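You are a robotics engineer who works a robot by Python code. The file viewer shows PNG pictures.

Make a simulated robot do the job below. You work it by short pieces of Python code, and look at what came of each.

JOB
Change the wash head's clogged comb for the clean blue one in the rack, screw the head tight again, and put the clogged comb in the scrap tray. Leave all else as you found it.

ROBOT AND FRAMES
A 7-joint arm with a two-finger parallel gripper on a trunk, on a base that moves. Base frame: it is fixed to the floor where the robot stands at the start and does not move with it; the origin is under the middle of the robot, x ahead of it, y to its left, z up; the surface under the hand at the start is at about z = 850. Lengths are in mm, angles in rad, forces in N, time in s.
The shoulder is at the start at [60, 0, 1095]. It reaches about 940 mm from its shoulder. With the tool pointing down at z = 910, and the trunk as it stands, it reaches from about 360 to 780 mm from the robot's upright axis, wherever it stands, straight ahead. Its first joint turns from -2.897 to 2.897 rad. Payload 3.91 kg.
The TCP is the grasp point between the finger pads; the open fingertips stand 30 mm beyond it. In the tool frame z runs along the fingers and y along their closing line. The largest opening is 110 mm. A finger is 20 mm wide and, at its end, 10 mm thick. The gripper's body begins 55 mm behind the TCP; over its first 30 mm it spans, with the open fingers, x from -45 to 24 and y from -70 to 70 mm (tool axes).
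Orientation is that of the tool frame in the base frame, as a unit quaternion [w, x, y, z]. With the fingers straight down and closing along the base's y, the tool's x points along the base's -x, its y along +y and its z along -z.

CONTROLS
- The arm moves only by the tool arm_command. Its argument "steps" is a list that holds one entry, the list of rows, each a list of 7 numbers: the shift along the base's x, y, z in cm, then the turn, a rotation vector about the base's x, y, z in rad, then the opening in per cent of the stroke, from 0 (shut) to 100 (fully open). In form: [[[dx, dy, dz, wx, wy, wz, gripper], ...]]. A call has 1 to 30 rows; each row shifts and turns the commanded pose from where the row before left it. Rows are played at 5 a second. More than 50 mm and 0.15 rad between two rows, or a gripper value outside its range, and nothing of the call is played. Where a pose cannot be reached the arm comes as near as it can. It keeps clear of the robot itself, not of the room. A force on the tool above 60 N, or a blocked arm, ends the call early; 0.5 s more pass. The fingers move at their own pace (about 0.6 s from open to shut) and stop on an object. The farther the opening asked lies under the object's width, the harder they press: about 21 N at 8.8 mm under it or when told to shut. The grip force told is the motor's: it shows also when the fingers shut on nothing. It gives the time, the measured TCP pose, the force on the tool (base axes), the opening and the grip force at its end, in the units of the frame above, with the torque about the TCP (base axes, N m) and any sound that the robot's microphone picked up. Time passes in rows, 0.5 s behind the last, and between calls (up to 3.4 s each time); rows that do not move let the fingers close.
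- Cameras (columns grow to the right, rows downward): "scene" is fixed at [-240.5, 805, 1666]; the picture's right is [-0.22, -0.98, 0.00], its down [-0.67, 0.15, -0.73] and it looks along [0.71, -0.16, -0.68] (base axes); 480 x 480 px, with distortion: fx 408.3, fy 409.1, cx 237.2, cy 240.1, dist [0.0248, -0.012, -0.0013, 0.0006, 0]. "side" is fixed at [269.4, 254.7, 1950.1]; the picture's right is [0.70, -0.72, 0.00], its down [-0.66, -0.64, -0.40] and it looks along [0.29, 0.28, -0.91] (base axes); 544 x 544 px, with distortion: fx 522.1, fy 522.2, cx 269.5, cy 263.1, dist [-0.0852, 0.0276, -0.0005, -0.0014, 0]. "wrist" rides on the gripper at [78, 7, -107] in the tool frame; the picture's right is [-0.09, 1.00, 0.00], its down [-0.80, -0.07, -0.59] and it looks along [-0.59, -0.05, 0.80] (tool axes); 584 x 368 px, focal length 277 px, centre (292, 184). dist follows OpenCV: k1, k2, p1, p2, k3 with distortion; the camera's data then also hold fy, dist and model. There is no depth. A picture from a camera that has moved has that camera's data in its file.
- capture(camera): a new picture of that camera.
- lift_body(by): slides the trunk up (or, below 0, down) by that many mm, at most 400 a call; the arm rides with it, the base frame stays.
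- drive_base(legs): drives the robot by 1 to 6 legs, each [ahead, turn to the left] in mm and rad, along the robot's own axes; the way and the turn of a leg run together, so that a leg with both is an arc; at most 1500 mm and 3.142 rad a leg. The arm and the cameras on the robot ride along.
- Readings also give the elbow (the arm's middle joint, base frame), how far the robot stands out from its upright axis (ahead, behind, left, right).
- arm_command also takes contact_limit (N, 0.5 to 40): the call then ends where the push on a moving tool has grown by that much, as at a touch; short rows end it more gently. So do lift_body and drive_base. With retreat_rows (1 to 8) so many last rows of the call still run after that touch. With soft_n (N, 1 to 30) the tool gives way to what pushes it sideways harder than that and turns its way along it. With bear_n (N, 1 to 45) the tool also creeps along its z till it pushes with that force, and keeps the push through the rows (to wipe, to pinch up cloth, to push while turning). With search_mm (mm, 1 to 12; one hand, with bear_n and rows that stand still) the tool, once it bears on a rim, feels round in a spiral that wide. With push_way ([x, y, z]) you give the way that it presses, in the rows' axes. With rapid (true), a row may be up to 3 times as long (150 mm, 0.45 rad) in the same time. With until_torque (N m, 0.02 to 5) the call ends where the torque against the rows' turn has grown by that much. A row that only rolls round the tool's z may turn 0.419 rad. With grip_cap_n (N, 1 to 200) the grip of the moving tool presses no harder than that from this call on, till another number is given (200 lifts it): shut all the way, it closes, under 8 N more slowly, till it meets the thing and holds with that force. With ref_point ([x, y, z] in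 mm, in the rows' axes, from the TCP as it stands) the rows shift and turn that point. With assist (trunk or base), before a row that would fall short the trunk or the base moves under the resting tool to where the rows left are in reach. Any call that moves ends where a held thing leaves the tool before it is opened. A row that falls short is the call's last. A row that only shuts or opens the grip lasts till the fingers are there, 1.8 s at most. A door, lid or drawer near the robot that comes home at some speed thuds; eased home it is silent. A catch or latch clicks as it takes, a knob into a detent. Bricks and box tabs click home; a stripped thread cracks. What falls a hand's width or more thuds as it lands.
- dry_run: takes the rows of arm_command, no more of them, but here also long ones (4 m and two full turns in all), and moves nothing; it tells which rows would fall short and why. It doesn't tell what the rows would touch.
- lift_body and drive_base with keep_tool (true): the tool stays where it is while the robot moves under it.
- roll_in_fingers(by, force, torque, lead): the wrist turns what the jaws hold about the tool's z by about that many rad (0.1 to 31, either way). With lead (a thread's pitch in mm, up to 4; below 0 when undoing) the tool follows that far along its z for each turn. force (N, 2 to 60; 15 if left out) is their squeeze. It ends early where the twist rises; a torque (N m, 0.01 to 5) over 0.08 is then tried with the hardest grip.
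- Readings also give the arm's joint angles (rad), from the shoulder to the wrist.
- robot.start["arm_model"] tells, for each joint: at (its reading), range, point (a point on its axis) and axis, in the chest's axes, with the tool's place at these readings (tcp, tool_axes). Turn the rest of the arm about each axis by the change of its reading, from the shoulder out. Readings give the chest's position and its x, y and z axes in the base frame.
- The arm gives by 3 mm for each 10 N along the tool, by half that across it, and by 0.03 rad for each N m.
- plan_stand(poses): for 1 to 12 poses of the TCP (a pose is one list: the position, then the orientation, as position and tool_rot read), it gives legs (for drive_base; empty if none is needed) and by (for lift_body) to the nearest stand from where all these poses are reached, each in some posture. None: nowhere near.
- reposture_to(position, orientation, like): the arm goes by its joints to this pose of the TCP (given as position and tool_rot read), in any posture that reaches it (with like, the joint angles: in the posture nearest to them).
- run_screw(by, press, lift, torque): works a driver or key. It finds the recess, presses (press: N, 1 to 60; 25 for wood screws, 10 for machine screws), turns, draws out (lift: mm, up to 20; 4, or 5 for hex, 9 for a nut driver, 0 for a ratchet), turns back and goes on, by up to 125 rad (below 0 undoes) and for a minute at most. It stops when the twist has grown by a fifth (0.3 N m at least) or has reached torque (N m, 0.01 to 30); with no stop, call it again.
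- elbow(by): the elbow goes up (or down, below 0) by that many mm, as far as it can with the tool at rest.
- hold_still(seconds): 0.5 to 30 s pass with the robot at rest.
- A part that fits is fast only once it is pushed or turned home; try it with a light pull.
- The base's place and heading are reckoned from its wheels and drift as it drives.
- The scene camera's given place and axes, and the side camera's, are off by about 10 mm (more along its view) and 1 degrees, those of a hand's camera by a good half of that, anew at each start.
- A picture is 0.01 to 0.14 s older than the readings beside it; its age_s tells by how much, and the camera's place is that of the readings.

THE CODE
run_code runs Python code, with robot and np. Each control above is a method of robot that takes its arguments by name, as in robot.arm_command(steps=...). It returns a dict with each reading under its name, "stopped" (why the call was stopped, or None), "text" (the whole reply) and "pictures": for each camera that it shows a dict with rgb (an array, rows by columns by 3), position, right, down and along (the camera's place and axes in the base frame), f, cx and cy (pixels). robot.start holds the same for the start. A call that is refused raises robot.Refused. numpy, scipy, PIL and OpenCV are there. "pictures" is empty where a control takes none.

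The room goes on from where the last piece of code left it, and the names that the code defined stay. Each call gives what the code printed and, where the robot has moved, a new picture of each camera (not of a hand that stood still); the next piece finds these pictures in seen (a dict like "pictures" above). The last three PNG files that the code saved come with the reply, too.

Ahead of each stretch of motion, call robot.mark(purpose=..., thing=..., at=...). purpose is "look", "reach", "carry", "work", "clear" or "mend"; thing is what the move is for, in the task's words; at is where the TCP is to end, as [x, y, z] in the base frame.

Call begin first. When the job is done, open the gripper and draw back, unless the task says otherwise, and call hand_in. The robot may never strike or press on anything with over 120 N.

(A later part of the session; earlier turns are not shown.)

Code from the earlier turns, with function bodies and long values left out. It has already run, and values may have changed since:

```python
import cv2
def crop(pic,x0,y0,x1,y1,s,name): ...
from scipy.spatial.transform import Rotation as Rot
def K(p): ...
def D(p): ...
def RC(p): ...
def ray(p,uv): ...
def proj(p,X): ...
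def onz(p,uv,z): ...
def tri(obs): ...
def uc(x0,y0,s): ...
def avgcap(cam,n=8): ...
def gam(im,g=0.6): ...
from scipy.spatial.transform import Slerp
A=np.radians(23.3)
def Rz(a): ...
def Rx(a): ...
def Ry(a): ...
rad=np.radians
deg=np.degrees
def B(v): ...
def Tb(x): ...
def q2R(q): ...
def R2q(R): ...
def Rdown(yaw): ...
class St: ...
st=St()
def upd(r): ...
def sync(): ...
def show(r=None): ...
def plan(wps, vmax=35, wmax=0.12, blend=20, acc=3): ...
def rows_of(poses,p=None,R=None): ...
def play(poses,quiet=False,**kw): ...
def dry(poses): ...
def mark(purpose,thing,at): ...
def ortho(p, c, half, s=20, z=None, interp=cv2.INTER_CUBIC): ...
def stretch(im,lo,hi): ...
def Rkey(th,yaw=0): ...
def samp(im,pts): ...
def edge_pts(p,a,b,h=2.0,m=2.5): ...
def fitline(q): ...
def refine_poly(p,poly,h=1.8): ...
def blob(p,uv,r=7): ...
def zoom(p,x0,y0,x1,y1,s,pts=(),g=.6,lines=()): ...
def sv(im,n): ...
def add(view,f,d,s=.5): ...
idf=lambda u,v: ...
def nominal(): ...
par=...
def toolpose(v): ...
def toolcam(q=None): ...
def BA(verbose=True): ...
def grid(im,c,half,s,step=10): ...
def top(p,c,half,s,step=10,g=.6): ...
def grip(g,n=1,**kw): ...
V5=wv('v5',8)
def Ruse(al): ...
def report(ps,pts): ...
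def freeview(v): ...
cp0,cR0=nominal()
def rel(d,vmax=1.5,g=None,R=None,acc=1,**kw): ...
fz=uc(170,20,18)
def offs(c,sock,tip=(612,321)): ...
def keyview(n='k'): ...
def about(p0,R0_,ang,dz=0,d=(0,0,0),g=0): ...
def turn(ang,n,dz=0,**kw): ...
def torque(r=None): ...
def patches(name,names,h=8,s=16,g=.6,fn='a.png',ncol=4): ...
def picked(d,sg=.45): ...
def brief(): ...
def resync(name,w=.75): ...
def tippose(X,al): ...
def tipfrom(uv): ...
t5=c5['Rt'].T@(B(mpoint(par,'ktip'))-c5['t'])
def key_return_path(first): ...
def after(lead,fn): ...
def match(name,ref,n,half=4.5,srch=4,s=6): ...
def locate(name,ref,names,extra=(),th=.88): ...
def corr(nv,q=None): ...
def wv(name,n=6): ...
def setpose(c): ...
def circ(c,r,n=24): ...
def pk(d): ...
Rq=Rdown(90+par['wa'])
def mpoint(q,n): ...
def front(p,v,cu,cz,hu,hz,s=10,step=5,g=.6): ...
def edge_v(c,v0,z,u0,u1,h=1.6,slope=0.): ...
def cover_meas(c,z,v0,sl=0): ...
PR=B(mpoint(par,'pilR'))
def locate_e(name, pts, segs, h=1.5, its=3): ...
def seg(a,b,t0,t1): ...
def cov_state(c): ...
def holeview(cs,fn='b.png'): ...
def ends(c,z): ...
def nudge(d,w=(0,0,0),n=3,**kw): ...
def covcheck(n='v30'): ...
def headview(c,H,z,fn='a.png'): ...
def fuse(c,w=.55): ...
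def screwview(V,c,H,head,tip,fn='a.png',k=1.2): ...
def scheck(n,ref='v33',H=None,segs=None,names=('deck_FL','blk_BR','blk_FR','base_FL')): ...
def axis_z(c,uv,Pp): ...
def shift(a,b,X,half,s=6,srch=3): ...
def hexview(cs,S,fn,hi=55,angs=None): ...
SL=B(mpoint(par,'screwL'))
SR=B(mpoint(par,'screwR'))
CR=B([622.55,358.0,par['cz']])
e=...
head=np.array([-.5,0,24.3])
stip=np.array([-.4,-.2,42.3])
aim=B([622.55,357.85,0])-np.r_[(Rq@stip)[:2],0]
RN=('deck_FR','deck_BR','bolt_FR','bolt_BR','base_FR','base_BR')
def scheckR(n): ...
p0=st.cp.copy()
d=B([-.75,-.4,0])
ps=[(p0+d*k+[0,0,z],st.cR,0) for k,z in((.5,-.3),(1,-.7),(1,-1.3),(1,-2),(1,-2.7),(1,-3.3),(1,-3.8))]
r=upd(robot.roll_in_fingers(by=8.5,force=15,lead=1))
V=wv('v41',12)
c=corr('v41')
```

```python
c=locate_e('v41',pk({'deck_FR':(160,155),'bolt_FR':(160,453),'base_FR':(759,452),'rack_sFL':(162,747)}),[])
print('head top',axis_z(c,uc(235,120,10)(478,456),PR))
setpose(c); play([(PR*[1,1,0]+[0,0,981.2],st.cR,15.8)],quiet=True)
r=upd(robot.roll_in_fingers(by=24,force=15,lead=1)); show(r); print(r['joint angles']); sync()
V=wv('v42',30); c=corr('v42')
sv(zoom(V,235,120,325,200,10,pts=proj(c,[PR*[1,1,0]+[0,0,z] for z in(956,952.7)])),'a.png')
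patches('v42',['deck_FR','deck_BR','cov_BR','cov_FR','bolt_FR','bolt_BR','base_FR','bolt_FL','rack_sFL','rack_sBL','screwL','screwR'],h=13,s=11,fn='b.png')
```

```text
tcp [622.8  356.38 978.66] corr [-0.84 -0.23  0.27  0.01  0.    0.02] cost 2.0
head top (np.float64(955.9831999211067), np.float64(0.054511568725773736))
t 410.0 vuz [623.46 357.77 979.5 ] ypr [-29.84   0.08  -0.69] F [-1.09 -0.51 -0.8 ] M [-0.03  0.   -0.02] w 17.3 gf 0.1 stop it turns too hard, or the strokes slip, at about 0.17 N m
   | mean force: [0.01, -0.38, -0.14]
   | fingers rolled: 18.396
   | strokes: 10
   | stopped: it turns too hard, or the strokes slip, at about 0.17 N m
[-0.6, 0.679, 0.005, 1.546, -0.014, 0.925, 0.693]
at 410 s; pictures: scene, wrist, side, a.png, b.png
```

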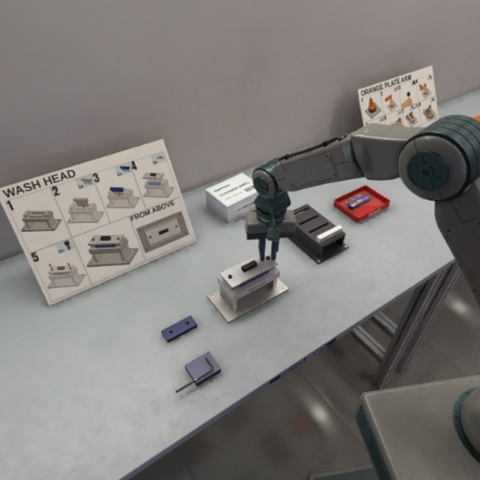

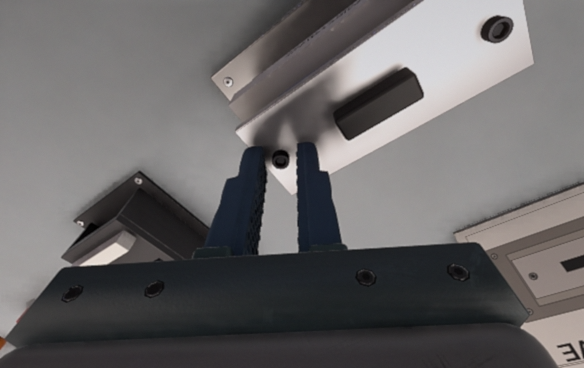

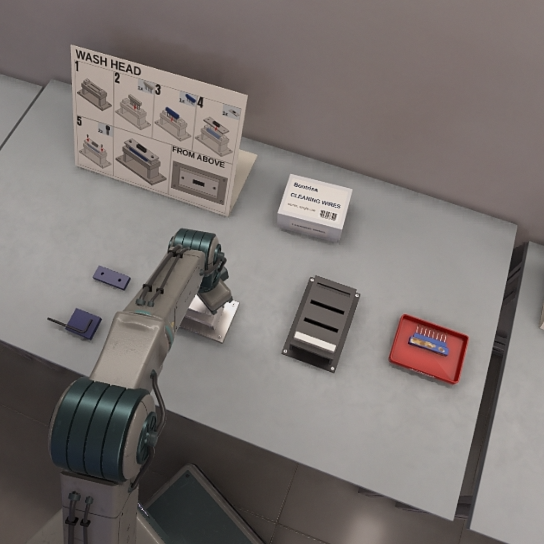

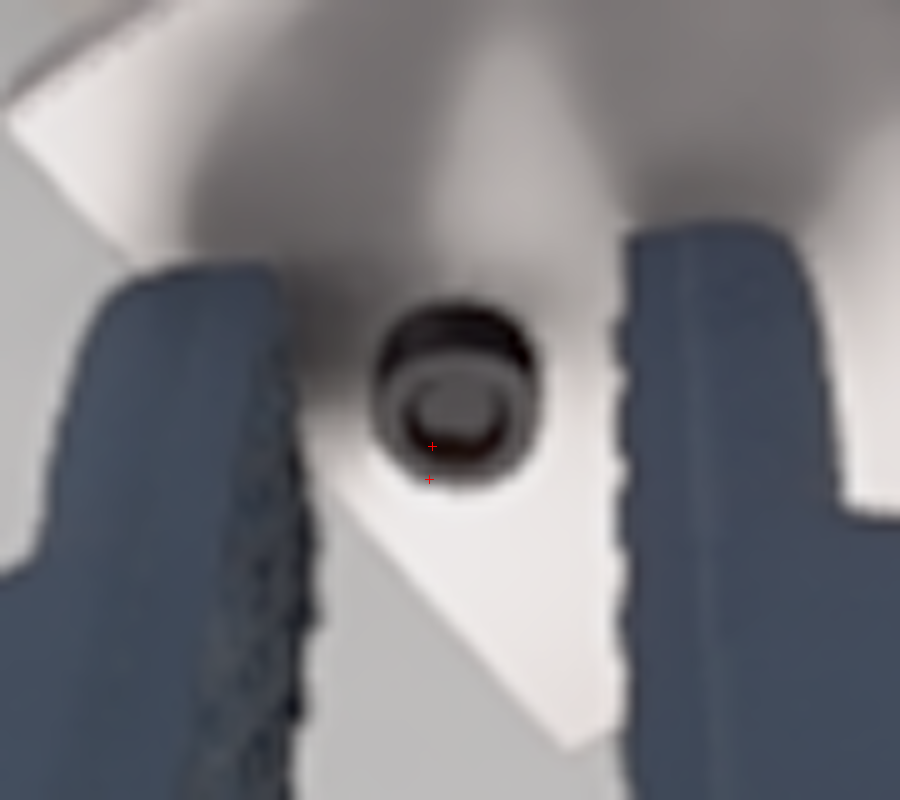

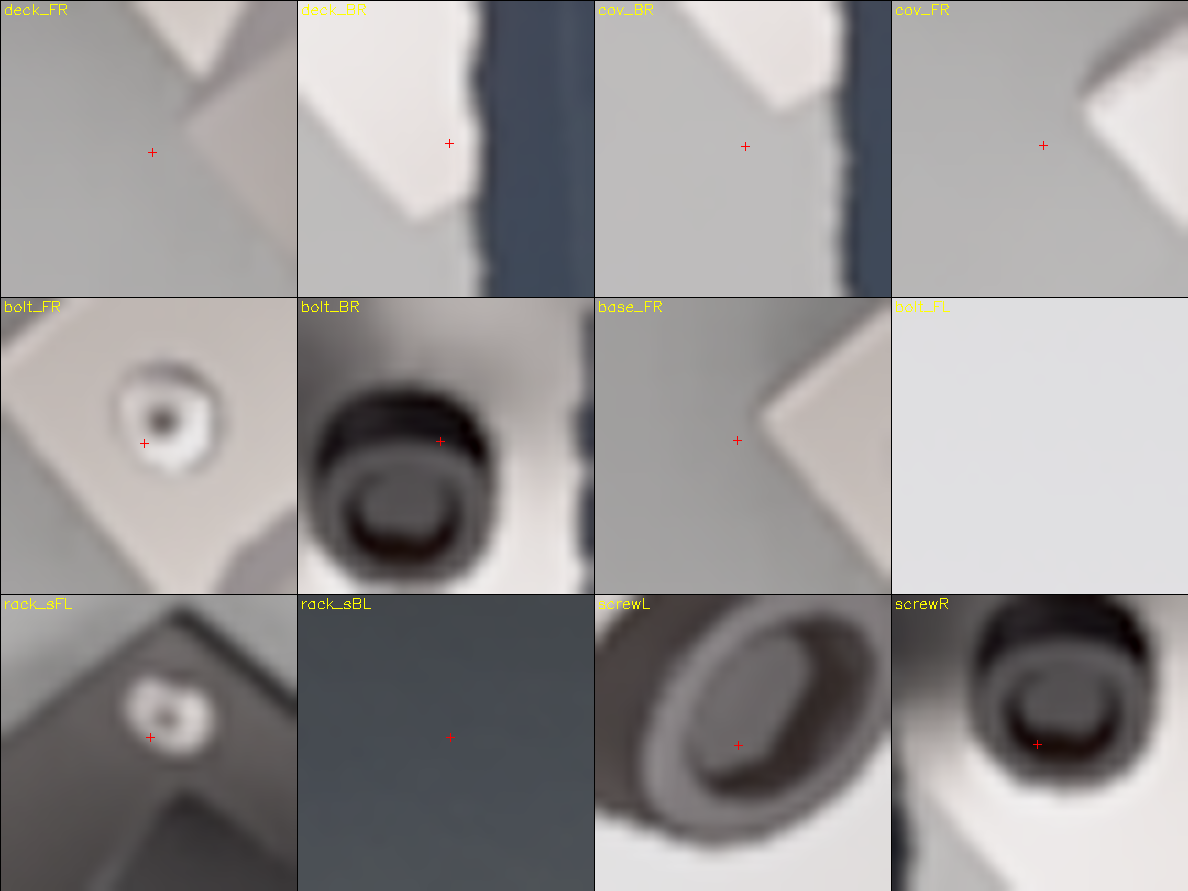

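```python
e=pk({'deck_FR':(184,127),'bolt_FR':(163,421),'base_FR':(757,416),'rack_sFL':(167,718),'screwL':(778,707),'screwR':(1064,715)})
c=locate_e('v42',e[:-1],[]); print('head top R',axis_z(c,e[-1][1],PR))
hexview([c],SL,'a.png',70); hexview([c],SR,'b.png',45)
def hexfit(c,S,depth=2.9):
    # score the far floor edges of the socket (bright floor -> dark wall) for each turn of the hexagon
    im=c['rgbf'].astype(float); view=(S-c['position'])[:2]; view/=np.linalg.norm(view); best=[]
    for a in np.arange(0,60,1.):
        sc=-1e9
        for dx in np.arange(-.5,.51,.125):
          for dy in np.arange(-.5,.51,.125):
            Pi=[];Po=[];W=[]
            for k in range(6):
                t=A+rad(a+60*k); n=np.array([np.cos(t),np.sin(t),0]); tt=np.array([-n[1],n[0],0])
                for s in np.linspace(-1.4,1.4,9):
                    q=n*2.55+tt*s; w=np.clip((q[:2]@view/np.linalg.norm(q)-.35)/.25,0,1)
                    if w>0: X=S+[dx,dy,-depth]+q; Pi.append(X-n*.35);Po.append(X+n*.35);W.append(w)
            uv=proj(c,np.array(Pi+Po)).astype(np.float32); g=cv2.remap(im.sum(2).astype(np.float32),uv[None,:,0],uv[None,:,1],cv2.INTER_CUBIC)[0]
            sc=max(sc,np.average(g[:len(W)]-g[len(W):],weights=W))
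        best.append(sc)
    best=np.array(best); z=(best*np.exp(1j*rad(np.arange(60)*6))).sum()
    return round(deg(np.angle(z))/6%60,1),int(best.argmax()),best.max().round(1),best.min().round(1)
for n,S,l in(('v2',SL,'L~30'),('v2',SR,'R~30'),('v12',SL,'L~18'),('v13',SL,'L~18'),('v16',SR,'R~1'),('v37',SL,'L now'),('v42',SL,'L now'),('v42',SR,'R now')): print(n,l,hexfit(corr(n),S))
```

```text
tcp [623.56 357.61 979.35] corr [ 0.04 -1.88  0.97 -0.03 -0.07  0.02] cost 7.9
head top R (np.float64(952.7813846165633), np.float64(0.14956675599169894))
v2 L~30 (np.float64(30.1), 28, np.float64(98.3), np.float64(86.7))
v2 R~30 (np.float64(22.5), 26, np.float64(72.2), np.float64(65.5))
v12 L~18 (np.float64(17.3), 20, np.float64(73.3), np.float64(66.2))
v13 L~18 (np.float64(7.3), 12, np.float64(54.1), np.float64(49.6))
v16 R~1 (np.float64(58.1), 2, np.float64(55.7), np.float64(44.6))
v37 L now (np.float64(42.2), 38, np.float64(54.6), np.float64(46.7))
v42 L now (np.float64(44.1), 46, np.float64(100.2), np.float64(76.7))
v42 R now (np.float64(18.0), 14, np.float64(66.5), np.float64(49.5))
at 410 s; pictures: a.png, b.png
```

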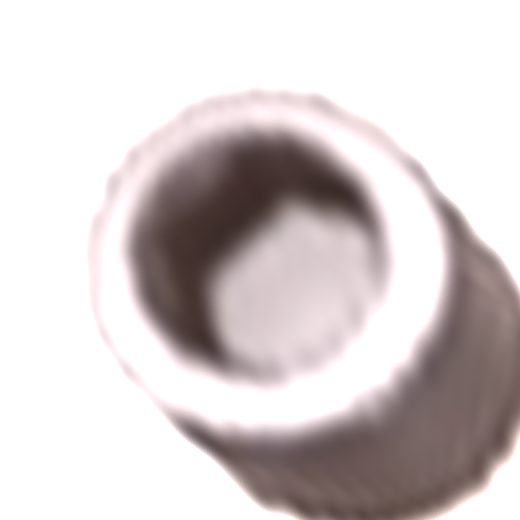

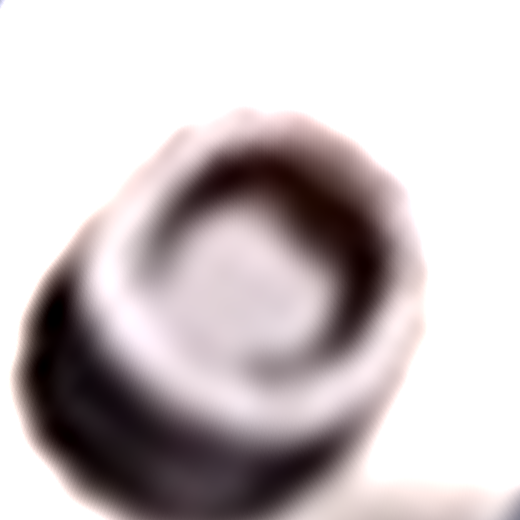

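```python
KN=['holeR','holeL','hol_BL','hol_FL','hol_FL0','blk_BL','blk_FL0']
c11=locate('v11','v5',KN,th=.8)
setpose(c); st.g=15.8
Rk=Rkey(30,0); kg=B([485.2,667,866.1]); key_tcp=kg-Rk[:,2]*22.3; print(Tb(key_tcp))
tg=key_tcp-Rk[:,2]*17
sl=Slerp([0,1],Rot.from_matrix([st.cR,Rk]))
ps=after([(st.cp+[0,0,3],st.cR,15.8),(st.cp+[0,0,11],st.cR,15.8)],lambda:plan([(st.cp+[0,0,20],sl(.04).as_matrix(),15.8),(B([520,560,1005]),sl(.62).as_matrix(),10),(tg-Rk[:,2]*28,sl(.98).as_matrix(),10),(tg,Rk,10)],blend=12,wmax=.145))
dry(ps)
mark('reach','hex key',key_tcp)
play(ps)
V=wv('v43',12); c=locate('v43','v10',KN,th=.8); print(Tb(c['t']-st.cp))
sv(np.vstack([top(x,(497,640,par['bz']+5),(25,45),11,5) for x in(c11,c)]),'a.png')
```

```text
located ['holeR', 'holeL', 'hol_BL', 'hol_FL', 'hol_FL0', 'blk_BL', 'blk_FL0'] rms 0.16 tcp [473.28 667.69 884.32] corr [-0.66 -0.77 -1.25 -0.01  0.04  0.06]
[474.05 667.   885.41]
every row is in reach
t 414.6 vuz [464.33 667.58 900.2 ] ypr [ 89.91   0.02 -29.85] F [-0.05  0.89 -0.1 ] M [ 0.01 -0.   -0.02] w 11.1 gf 0.1 stop None
   | joints allow a turn about the tool's z of: [4.014, -3.491]
   err [-1.22  0.58  0.07] [-0.02  0.15 -0.09] q [-1.333, 0.726, 0.045, 1.852, -1.124, 0.492, 0.353]
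located ['holeL', 'hol_BL', 'hol_FL', 'hol_FL0', 'blk_BL', 'blk_FL0'] rms 0.15 tcp [463.74 668.33 900.38] corr [-0.43  0.21 -0.11  0.02  0.04  0.04]
[-1.81  1.33  0.24]
at 415 s; pictures: scene, wrist, side, a.png
```

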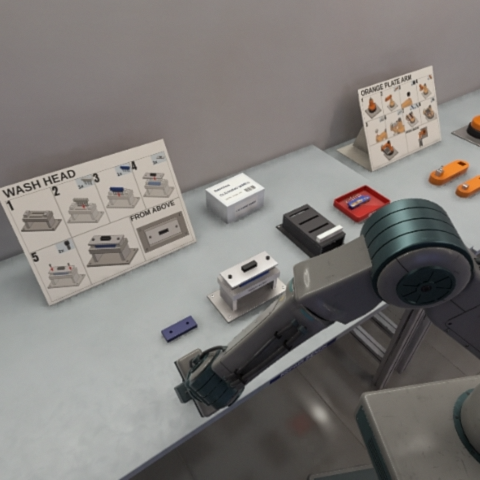

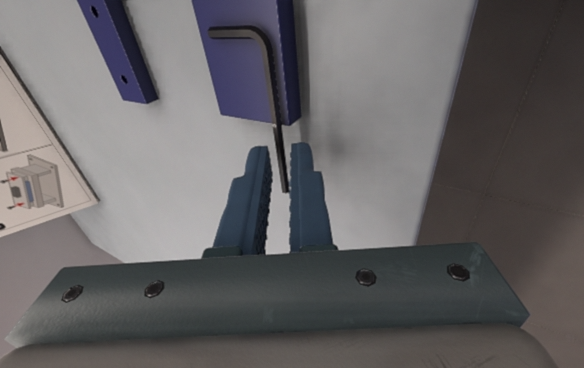

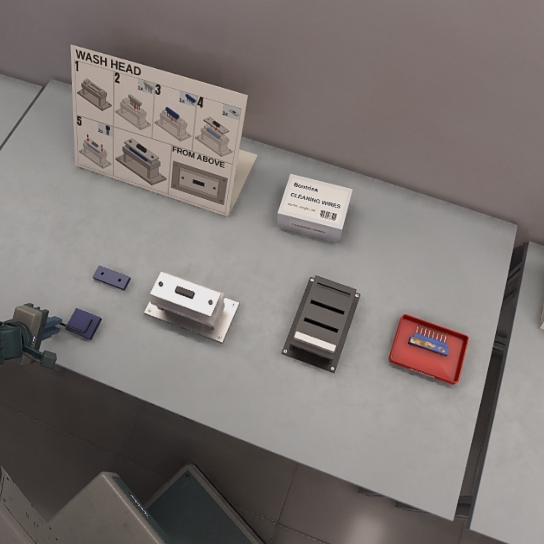

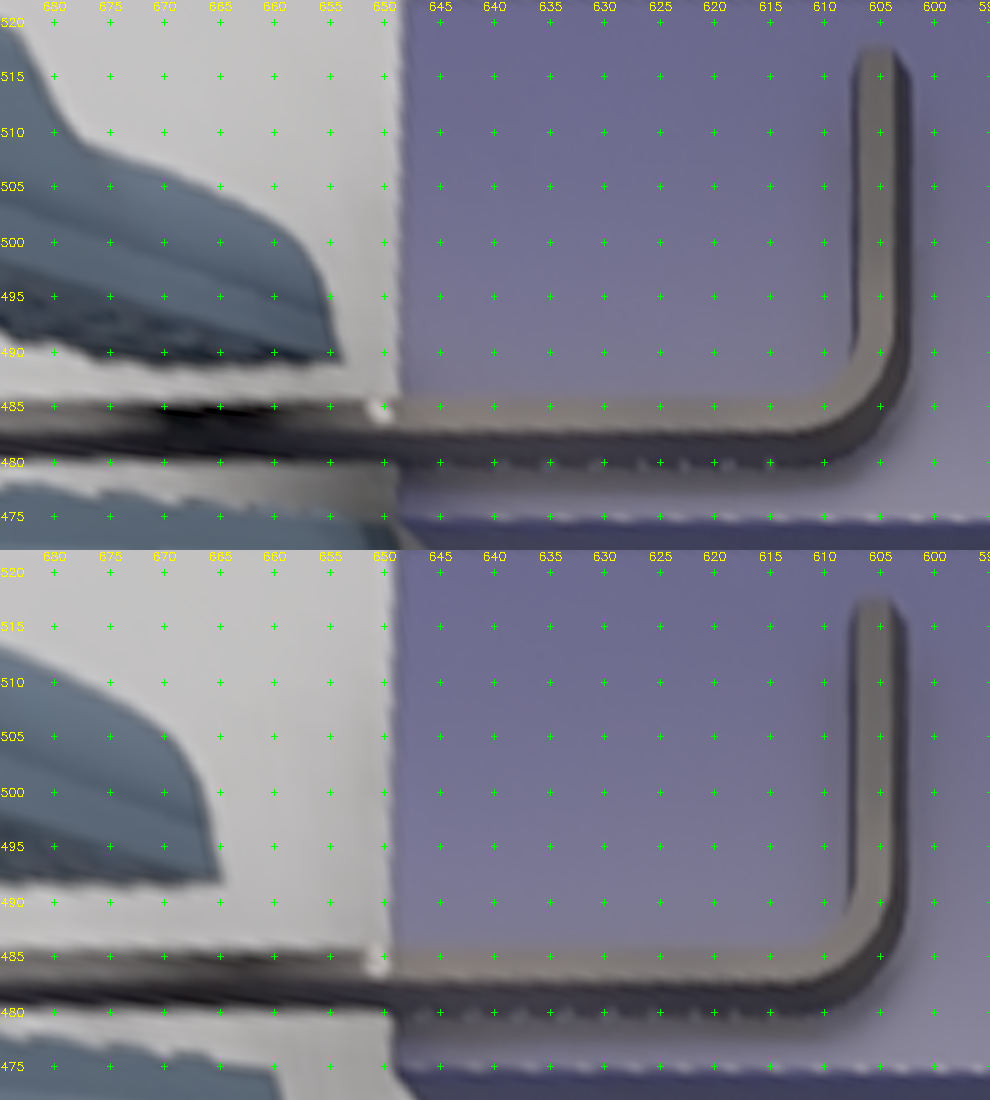

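```python
fuse(c,.6)
key_tcp=B([484.4,667.3,866.1])-Rk[:,2]*22
play(plan([(key_tcp,Rk,10)],vmax=4.5,acc=2),contact_limit=5,quiet=True); print(st.r['stopped'])
grip(0,grip_cap_n=200)
V=wv('v44',12); c=locate('v44','v5',KN,th=.8); print(Tb(c['t']-st.cp)); fuse(c,.4)
key_home=(c['t'].copy(),Rk.copy())
sv(np.vstack([zoom(v,190,22,280,54,13,g=.5,pts=proj(toolcam(),[t5])) for v in (V5,V)]),'a.png')
sv(top(c,(497,640,par['bz']+5),(25,45),11,5),'b.png')
```

```text
None
t 416.8 vuz [474.67 667.59 884.5 ] ypr [ 89.91   0.02 -29.85] F [0.29 0.42 2.4 ] M [-0.03 -0.01  0.  ] w 4.3 gf 20.7 stop None
   | mean force: [-0.13, 0.01, 0.33]
   | joints allow a turn about the tool's z of: [4.189, -3.491]
   err [ 1.27  0.29 -0.65] [-0.02  0.15 -0.09] q [-1.333, 0.768, 0.026, 1.829, -1.147, 0.468, 0.37]
located ['holeR', 'holeL', 'hol_BL', 'hol_FL', 'hol_FL0', 'blk_BL', 'blk_FL0'] rms 0.08 tcp [473.18 668.07 884.78] corr [-0.26 -0.44 -0.52  0.02 -0.01  0.04]
[-0.22  0.77 -0.37]
at 417 s; pictures: scene, wrist, side, a.png, b.png
```

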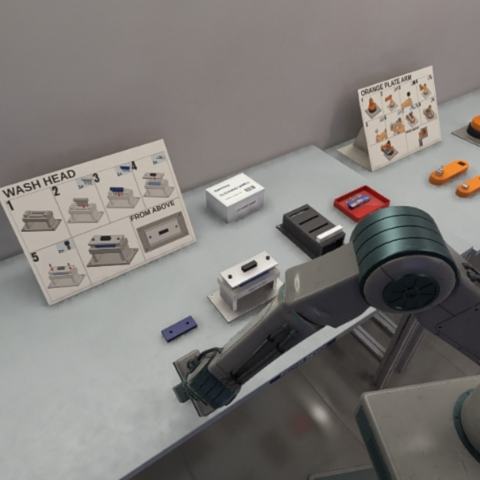

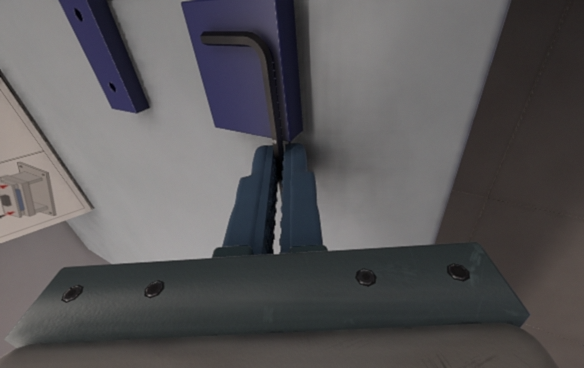

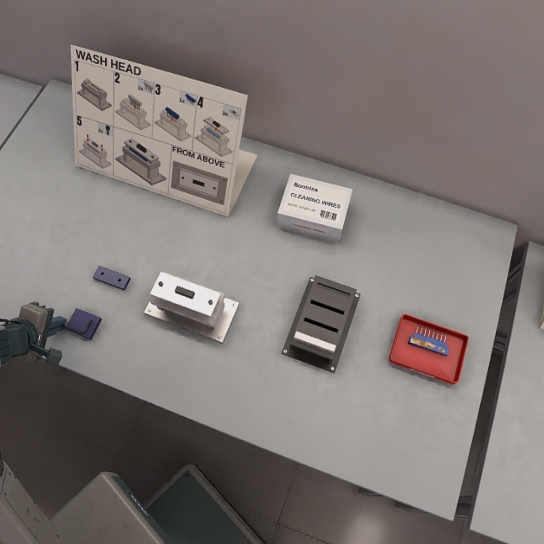

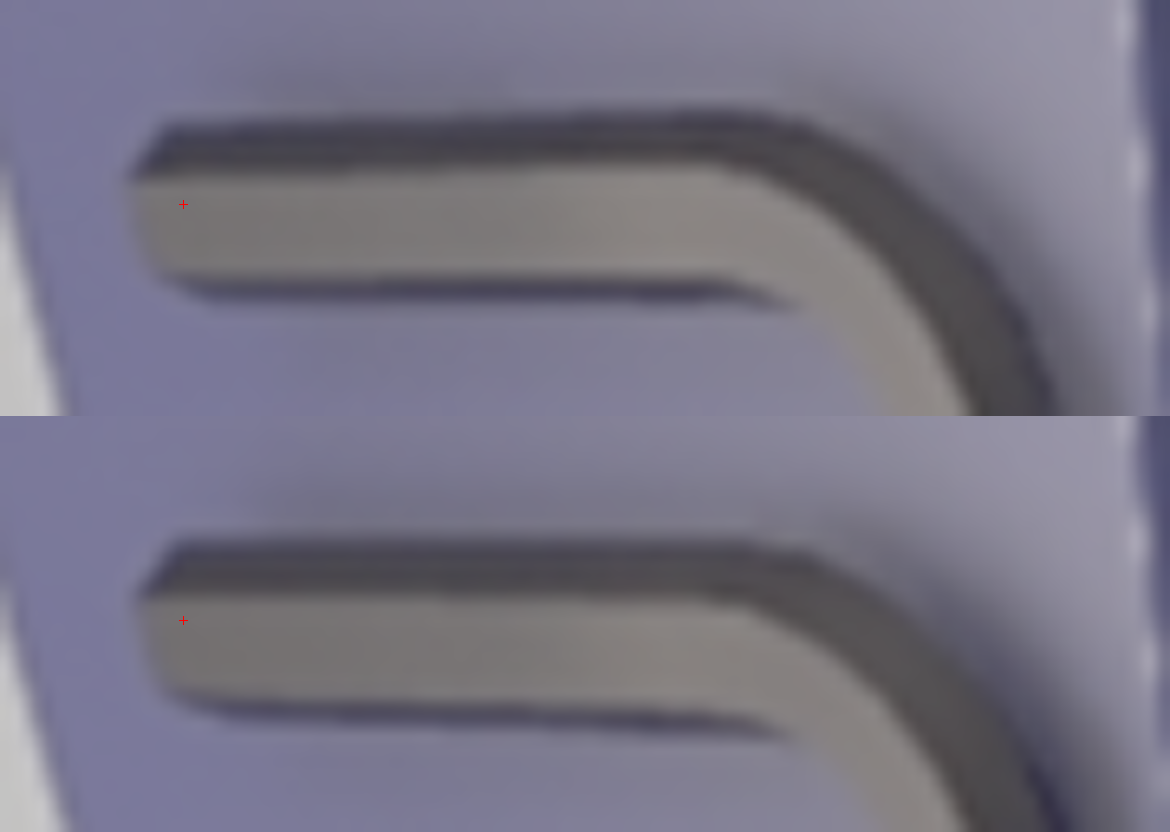

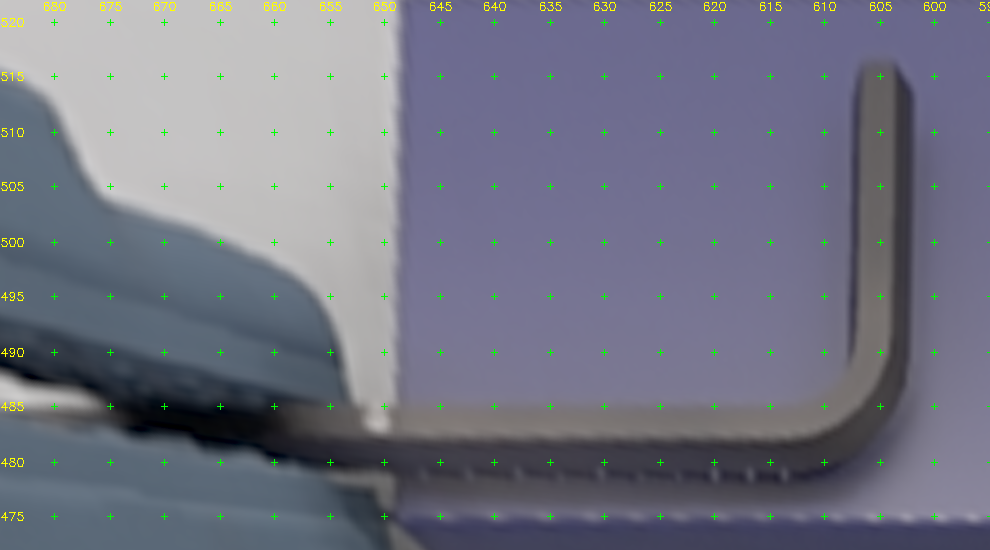

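```python
tip_t=np.array([63.1,-28.7,38.3])
Ru=Ruse(-16); tg=SL+[0,0,5]-Ru@tip_t
sl=Slerp([0,1],Rot.from_matrix([st.cR,Ru]))
ps=after([(st.cp+[0,0,3],st.cR,0)],lambda:plan([(st.cp+[0,0,25],st.cR,0),(B([500,590,1010]),sl(.38).as_matrix(),0),(tg+[0,0,25],sl(.97).as_matrix(),0),(tg,Ru,0)],wmax=.145,blend=15))
print(len(ps)); report(ps[::4],[tip_t,cp0]); dry(ps)
mark('carry','hex key to the left screw',tg)
play(ps)
c=keyview('v45')
patches('v45',['screwL','deck_FL','cov_FL','bolt_FR','base_FR','deck_FR','bolt_FL','rack_sBL'],h=13,s=11,fn='b.png')
```

```text
25
[473. 668. 888.] [517. 604. 869.] [414. 589. 977.]
[480. 648. 938.] [536. 592. 929.] [ 438.  579. 1043.]
[494. 608. 987.] [567. 578. 993.] [ 480.  576. 1115.]
[ 516.  559. 1013.] [ 594.  563. 1019.] [ 512.  577. 1144.]
[ 544.  501. 1018.] [ 615.  536. 1012.] [ 530.  566. 1133.]
[ 573.  443. 1024.] [624. 496. 996.] [ 532.  538. 1107.]
[ 587.  414. 1002.] [623. 470. 958.] [ 523.  514. 1061.]
every row is in reach
t 422.3 vuz [ 587.13  411.96 1001.5 ] ypr [-105.78    0.07   59.75] F [ 0.77 -0.22 -0.4 ] M [0.02 0.04 0.  ] w 4.3 gf 20.9 stop None
   | joints allow a turn about the tool's z of: [6.109, -1.047]
   err [-0.17 -2.25 -0.17] [0.14 0.22 0.22] q [-0.873, 0.52, 0.075, 2.189, -2.096, 0.801, -2.026]
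tip [623.09 466.25 957.28]
at 422 s; pictures: scene, wrist, side, a.png, b.png
```

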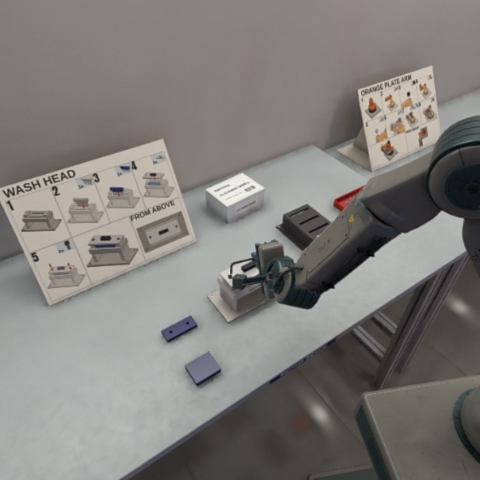

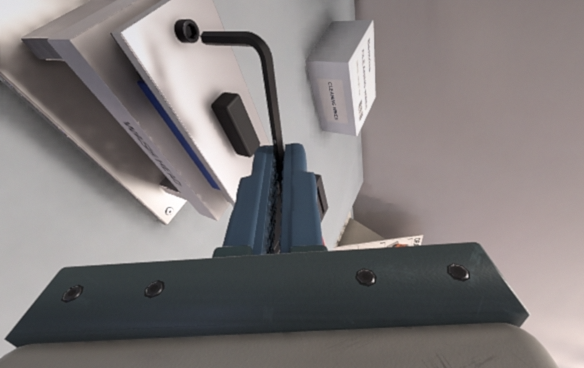

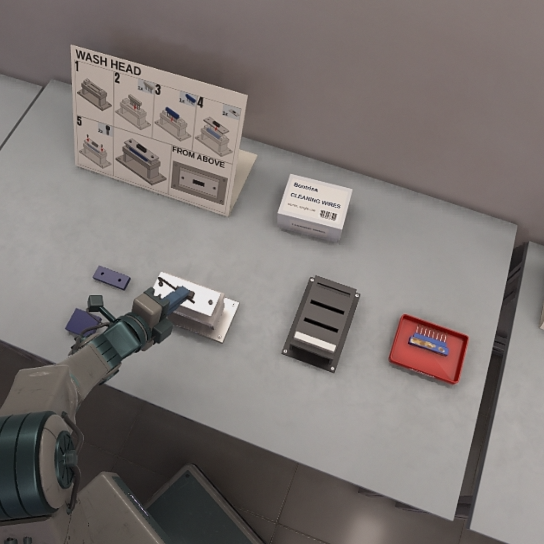

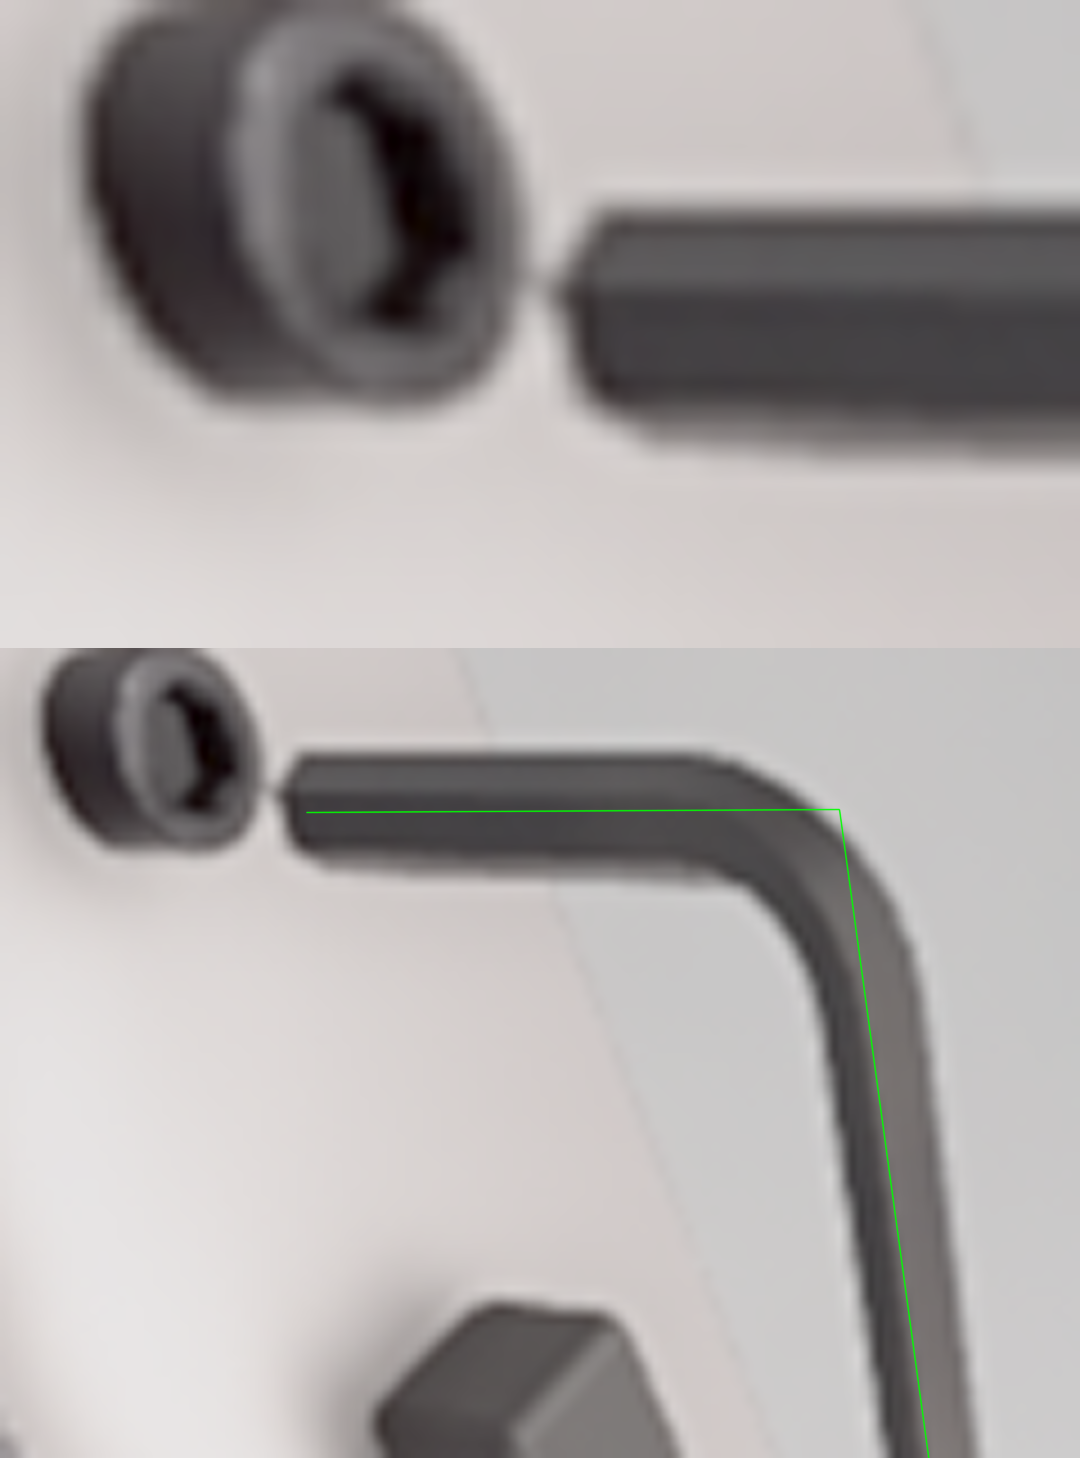

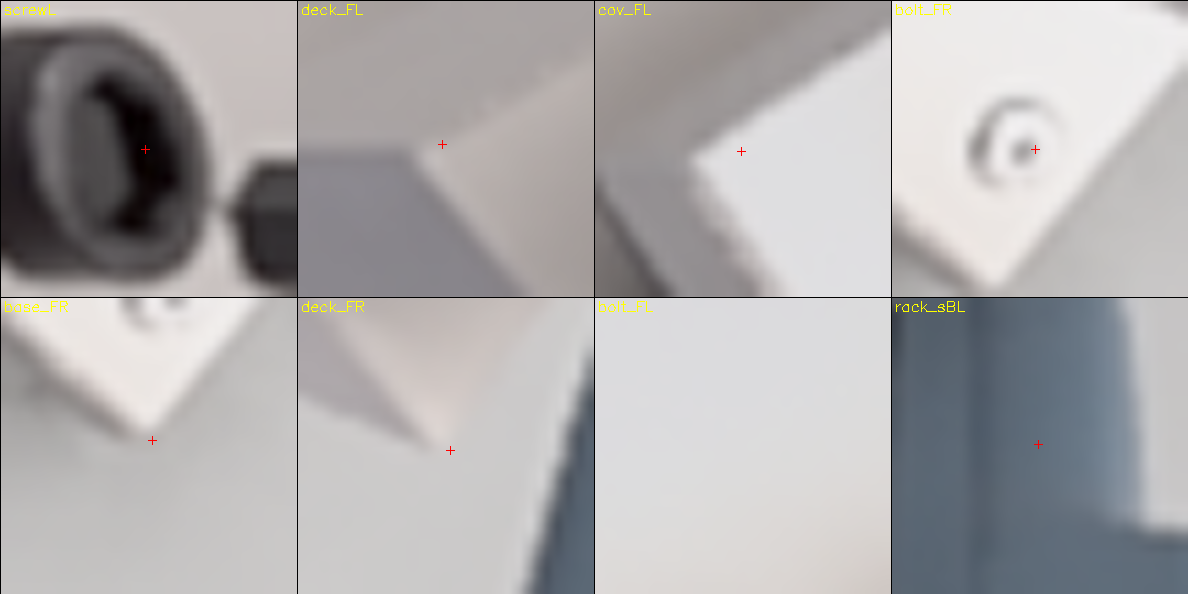

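```python
e=pk({'screwL':(123,153),'deck_FL':(412,150),'bolt_FR':(1022,152),'base_FR':(141,441),'deck_FR':(440,455)})
c=locate_e('v45',e+e[:1]*2,[]); tip_y=-28.7; tip_t=tipfrom(fz(624,333)); print(tip_t)
tp=Tb(c['t']+c['Rt']@tip_t); s=Tb(SL); d=s-tp; print(tp,d,Tb(c['t']-st.cp),hexfit(c,SL))
setpose(c)
p1=st.cp+B([d[0]*.85,d[1]*.85,d[2]+1.2]); p2=p1+[0,0,-4.6]
mark('work','hex key into the left screw',p2)
play(plan([(p1,st.cR,0),(p2,st.cR,0)],vmax=1.1,blend=.3,acc=2),contact_limit=3.5)
c=keyview()
```

```text
tcp [ 588.42  410.47 1001.68] corr [ 0.7  -0.15  0.51 -0.03 -0.01 -0.04] cost 6.1
[ 62.81 -28.7   38.44]
[623.88 465.74 957.71] [-1.1   3.94 -5.04] [ 1.12 -3.74  0.01] (np.float64(38.7), 43, np.float64(65.8), np.float64(48.6))
t 425.3 vuz [587.4  415.87 994.8 ] ypr [-105.94    0.43   60.06] F [0.51 0.43 2.5 ] M [ 0.09 -0.05 -0.05] w 4.3 gf 21.4 stop stopped in row 11: the force on the tool changed by as much as was asked; the commanded pose now lies on the row's line, as far along as the tool got
   | joints allow a turn about the tool's z of: [6.109, -1.047]
   | stopped in row 11: the force on the tool changed by as much as was asked; the commanded pose now lies on the row's line, as far along as the tool got
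   err [0. 0. 0.] [0. 0. 0.] q [-0.88, 0.539, 0.08, 2.183, -2.096, 0.817, -2.009]
tip [622.26 471.49 953.02]
at 425 s; pictures: scene, wrist, side, a.png
```

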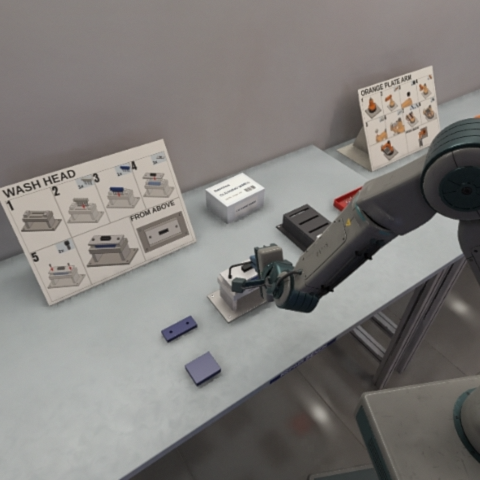

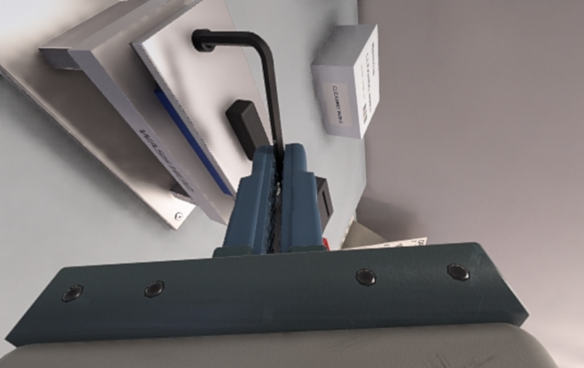

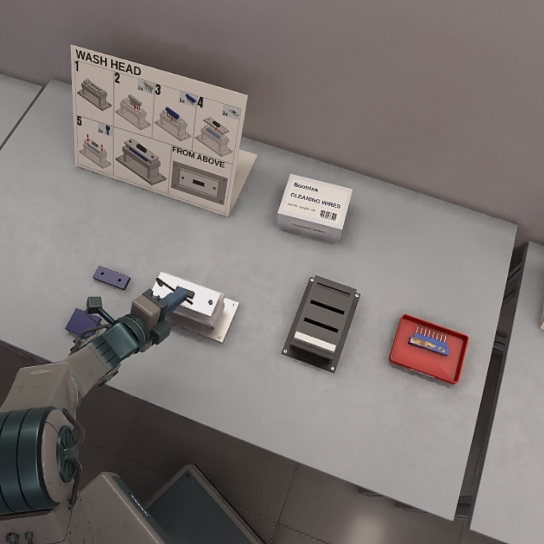

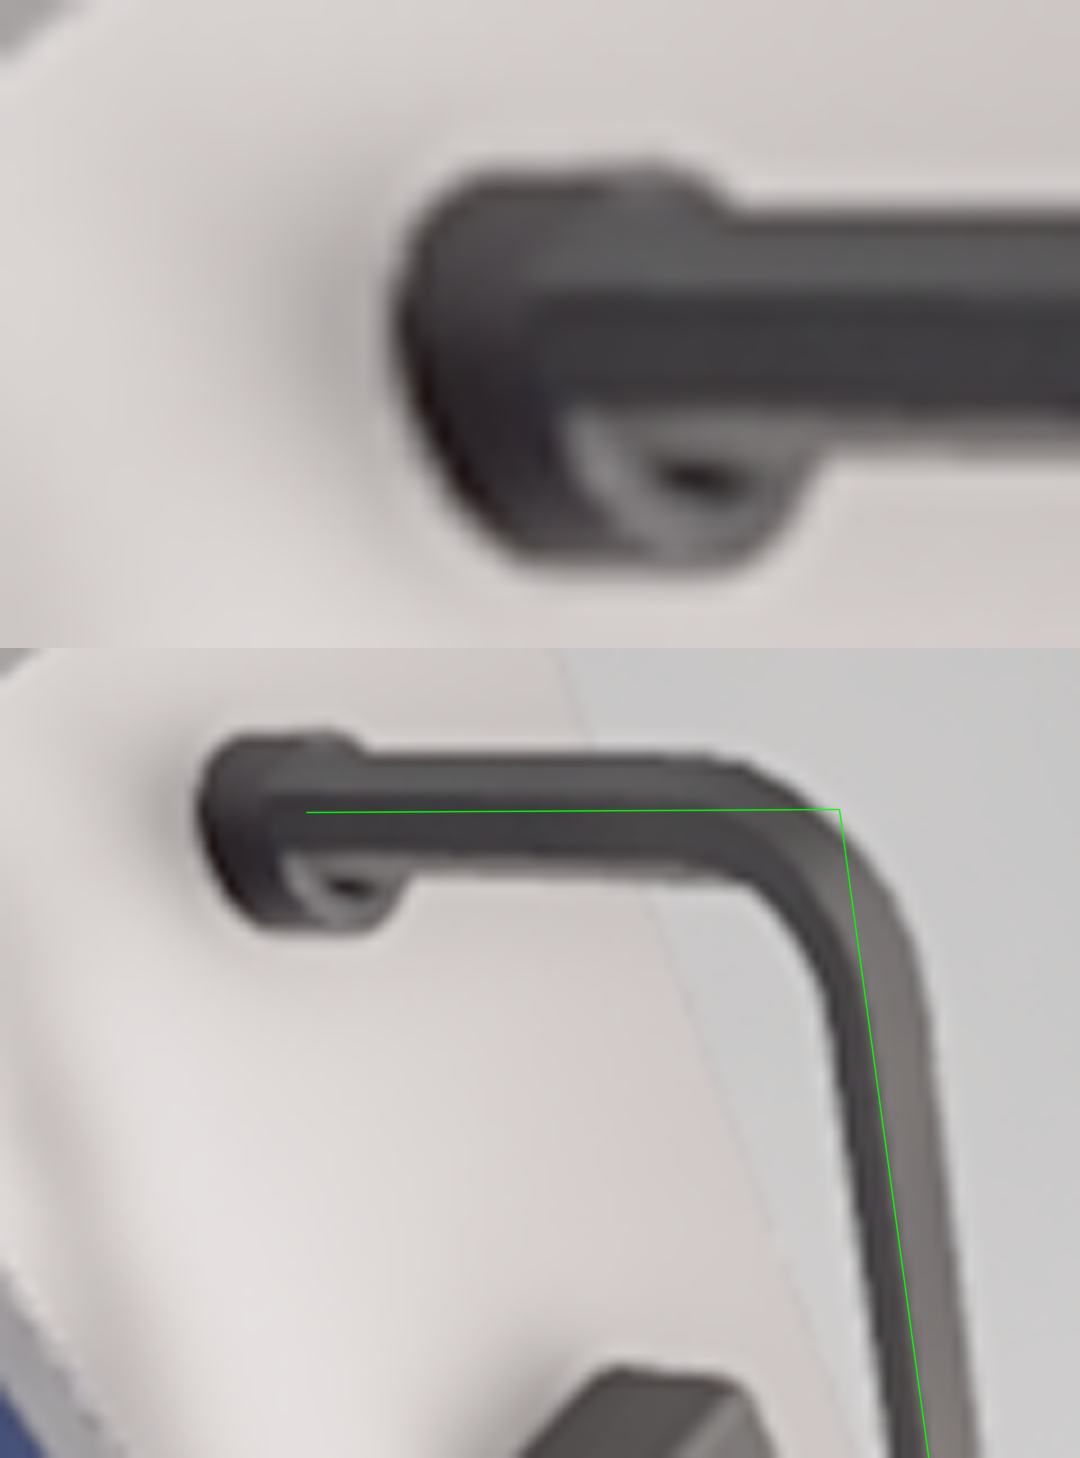

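```python
d=offs(c,(682,368),(610,333)); print(d)
ps=[about(st.cp,st.cR,a,dz,d*k) for a,k,dz in ((0,.25,.3),(0,.5,.3),(0,.68,.1),(-.5,.8,-.2),(-1.5,.82,-.6),(-2,.82,-1.2),(-1.5,.82,-1.8),(-1,.82,-2.4),(-1,.82,-2.9))]
play(ps,contact_limit=3.5)
c=keyview()
```

```text
[ 1.73 -1.73  0.  ]
t 427.9 vuz [588.11 416.   994.5 ] ypr [-107.36    0.4    60.08] F [-0.08 -0.18  2.3 ] M [ 0.05 -0.    0.  ] w 4.3 gf 20.8 stop stopped in row 9: the force on the tool changed by as much as was asked; the commanded pose now lies on the row's line, as far along as the tool got
   | joints allow a turn about the tool's z of: [6.109, -1.047]
   | stopped in row 9: the force on the tool changed by as much as was asked; the commanded pose now lies on the row's line, as far along as the tool got
   err [0. 0. 0.] [0. 0. 0.] q [-0.887, 0.546, 0.079, 2.171, -2.065, 0.827, -2.018]
tip [624.93 469.32 951.89]
at 428 s; pictures: scene, wrist, side, a.png
```

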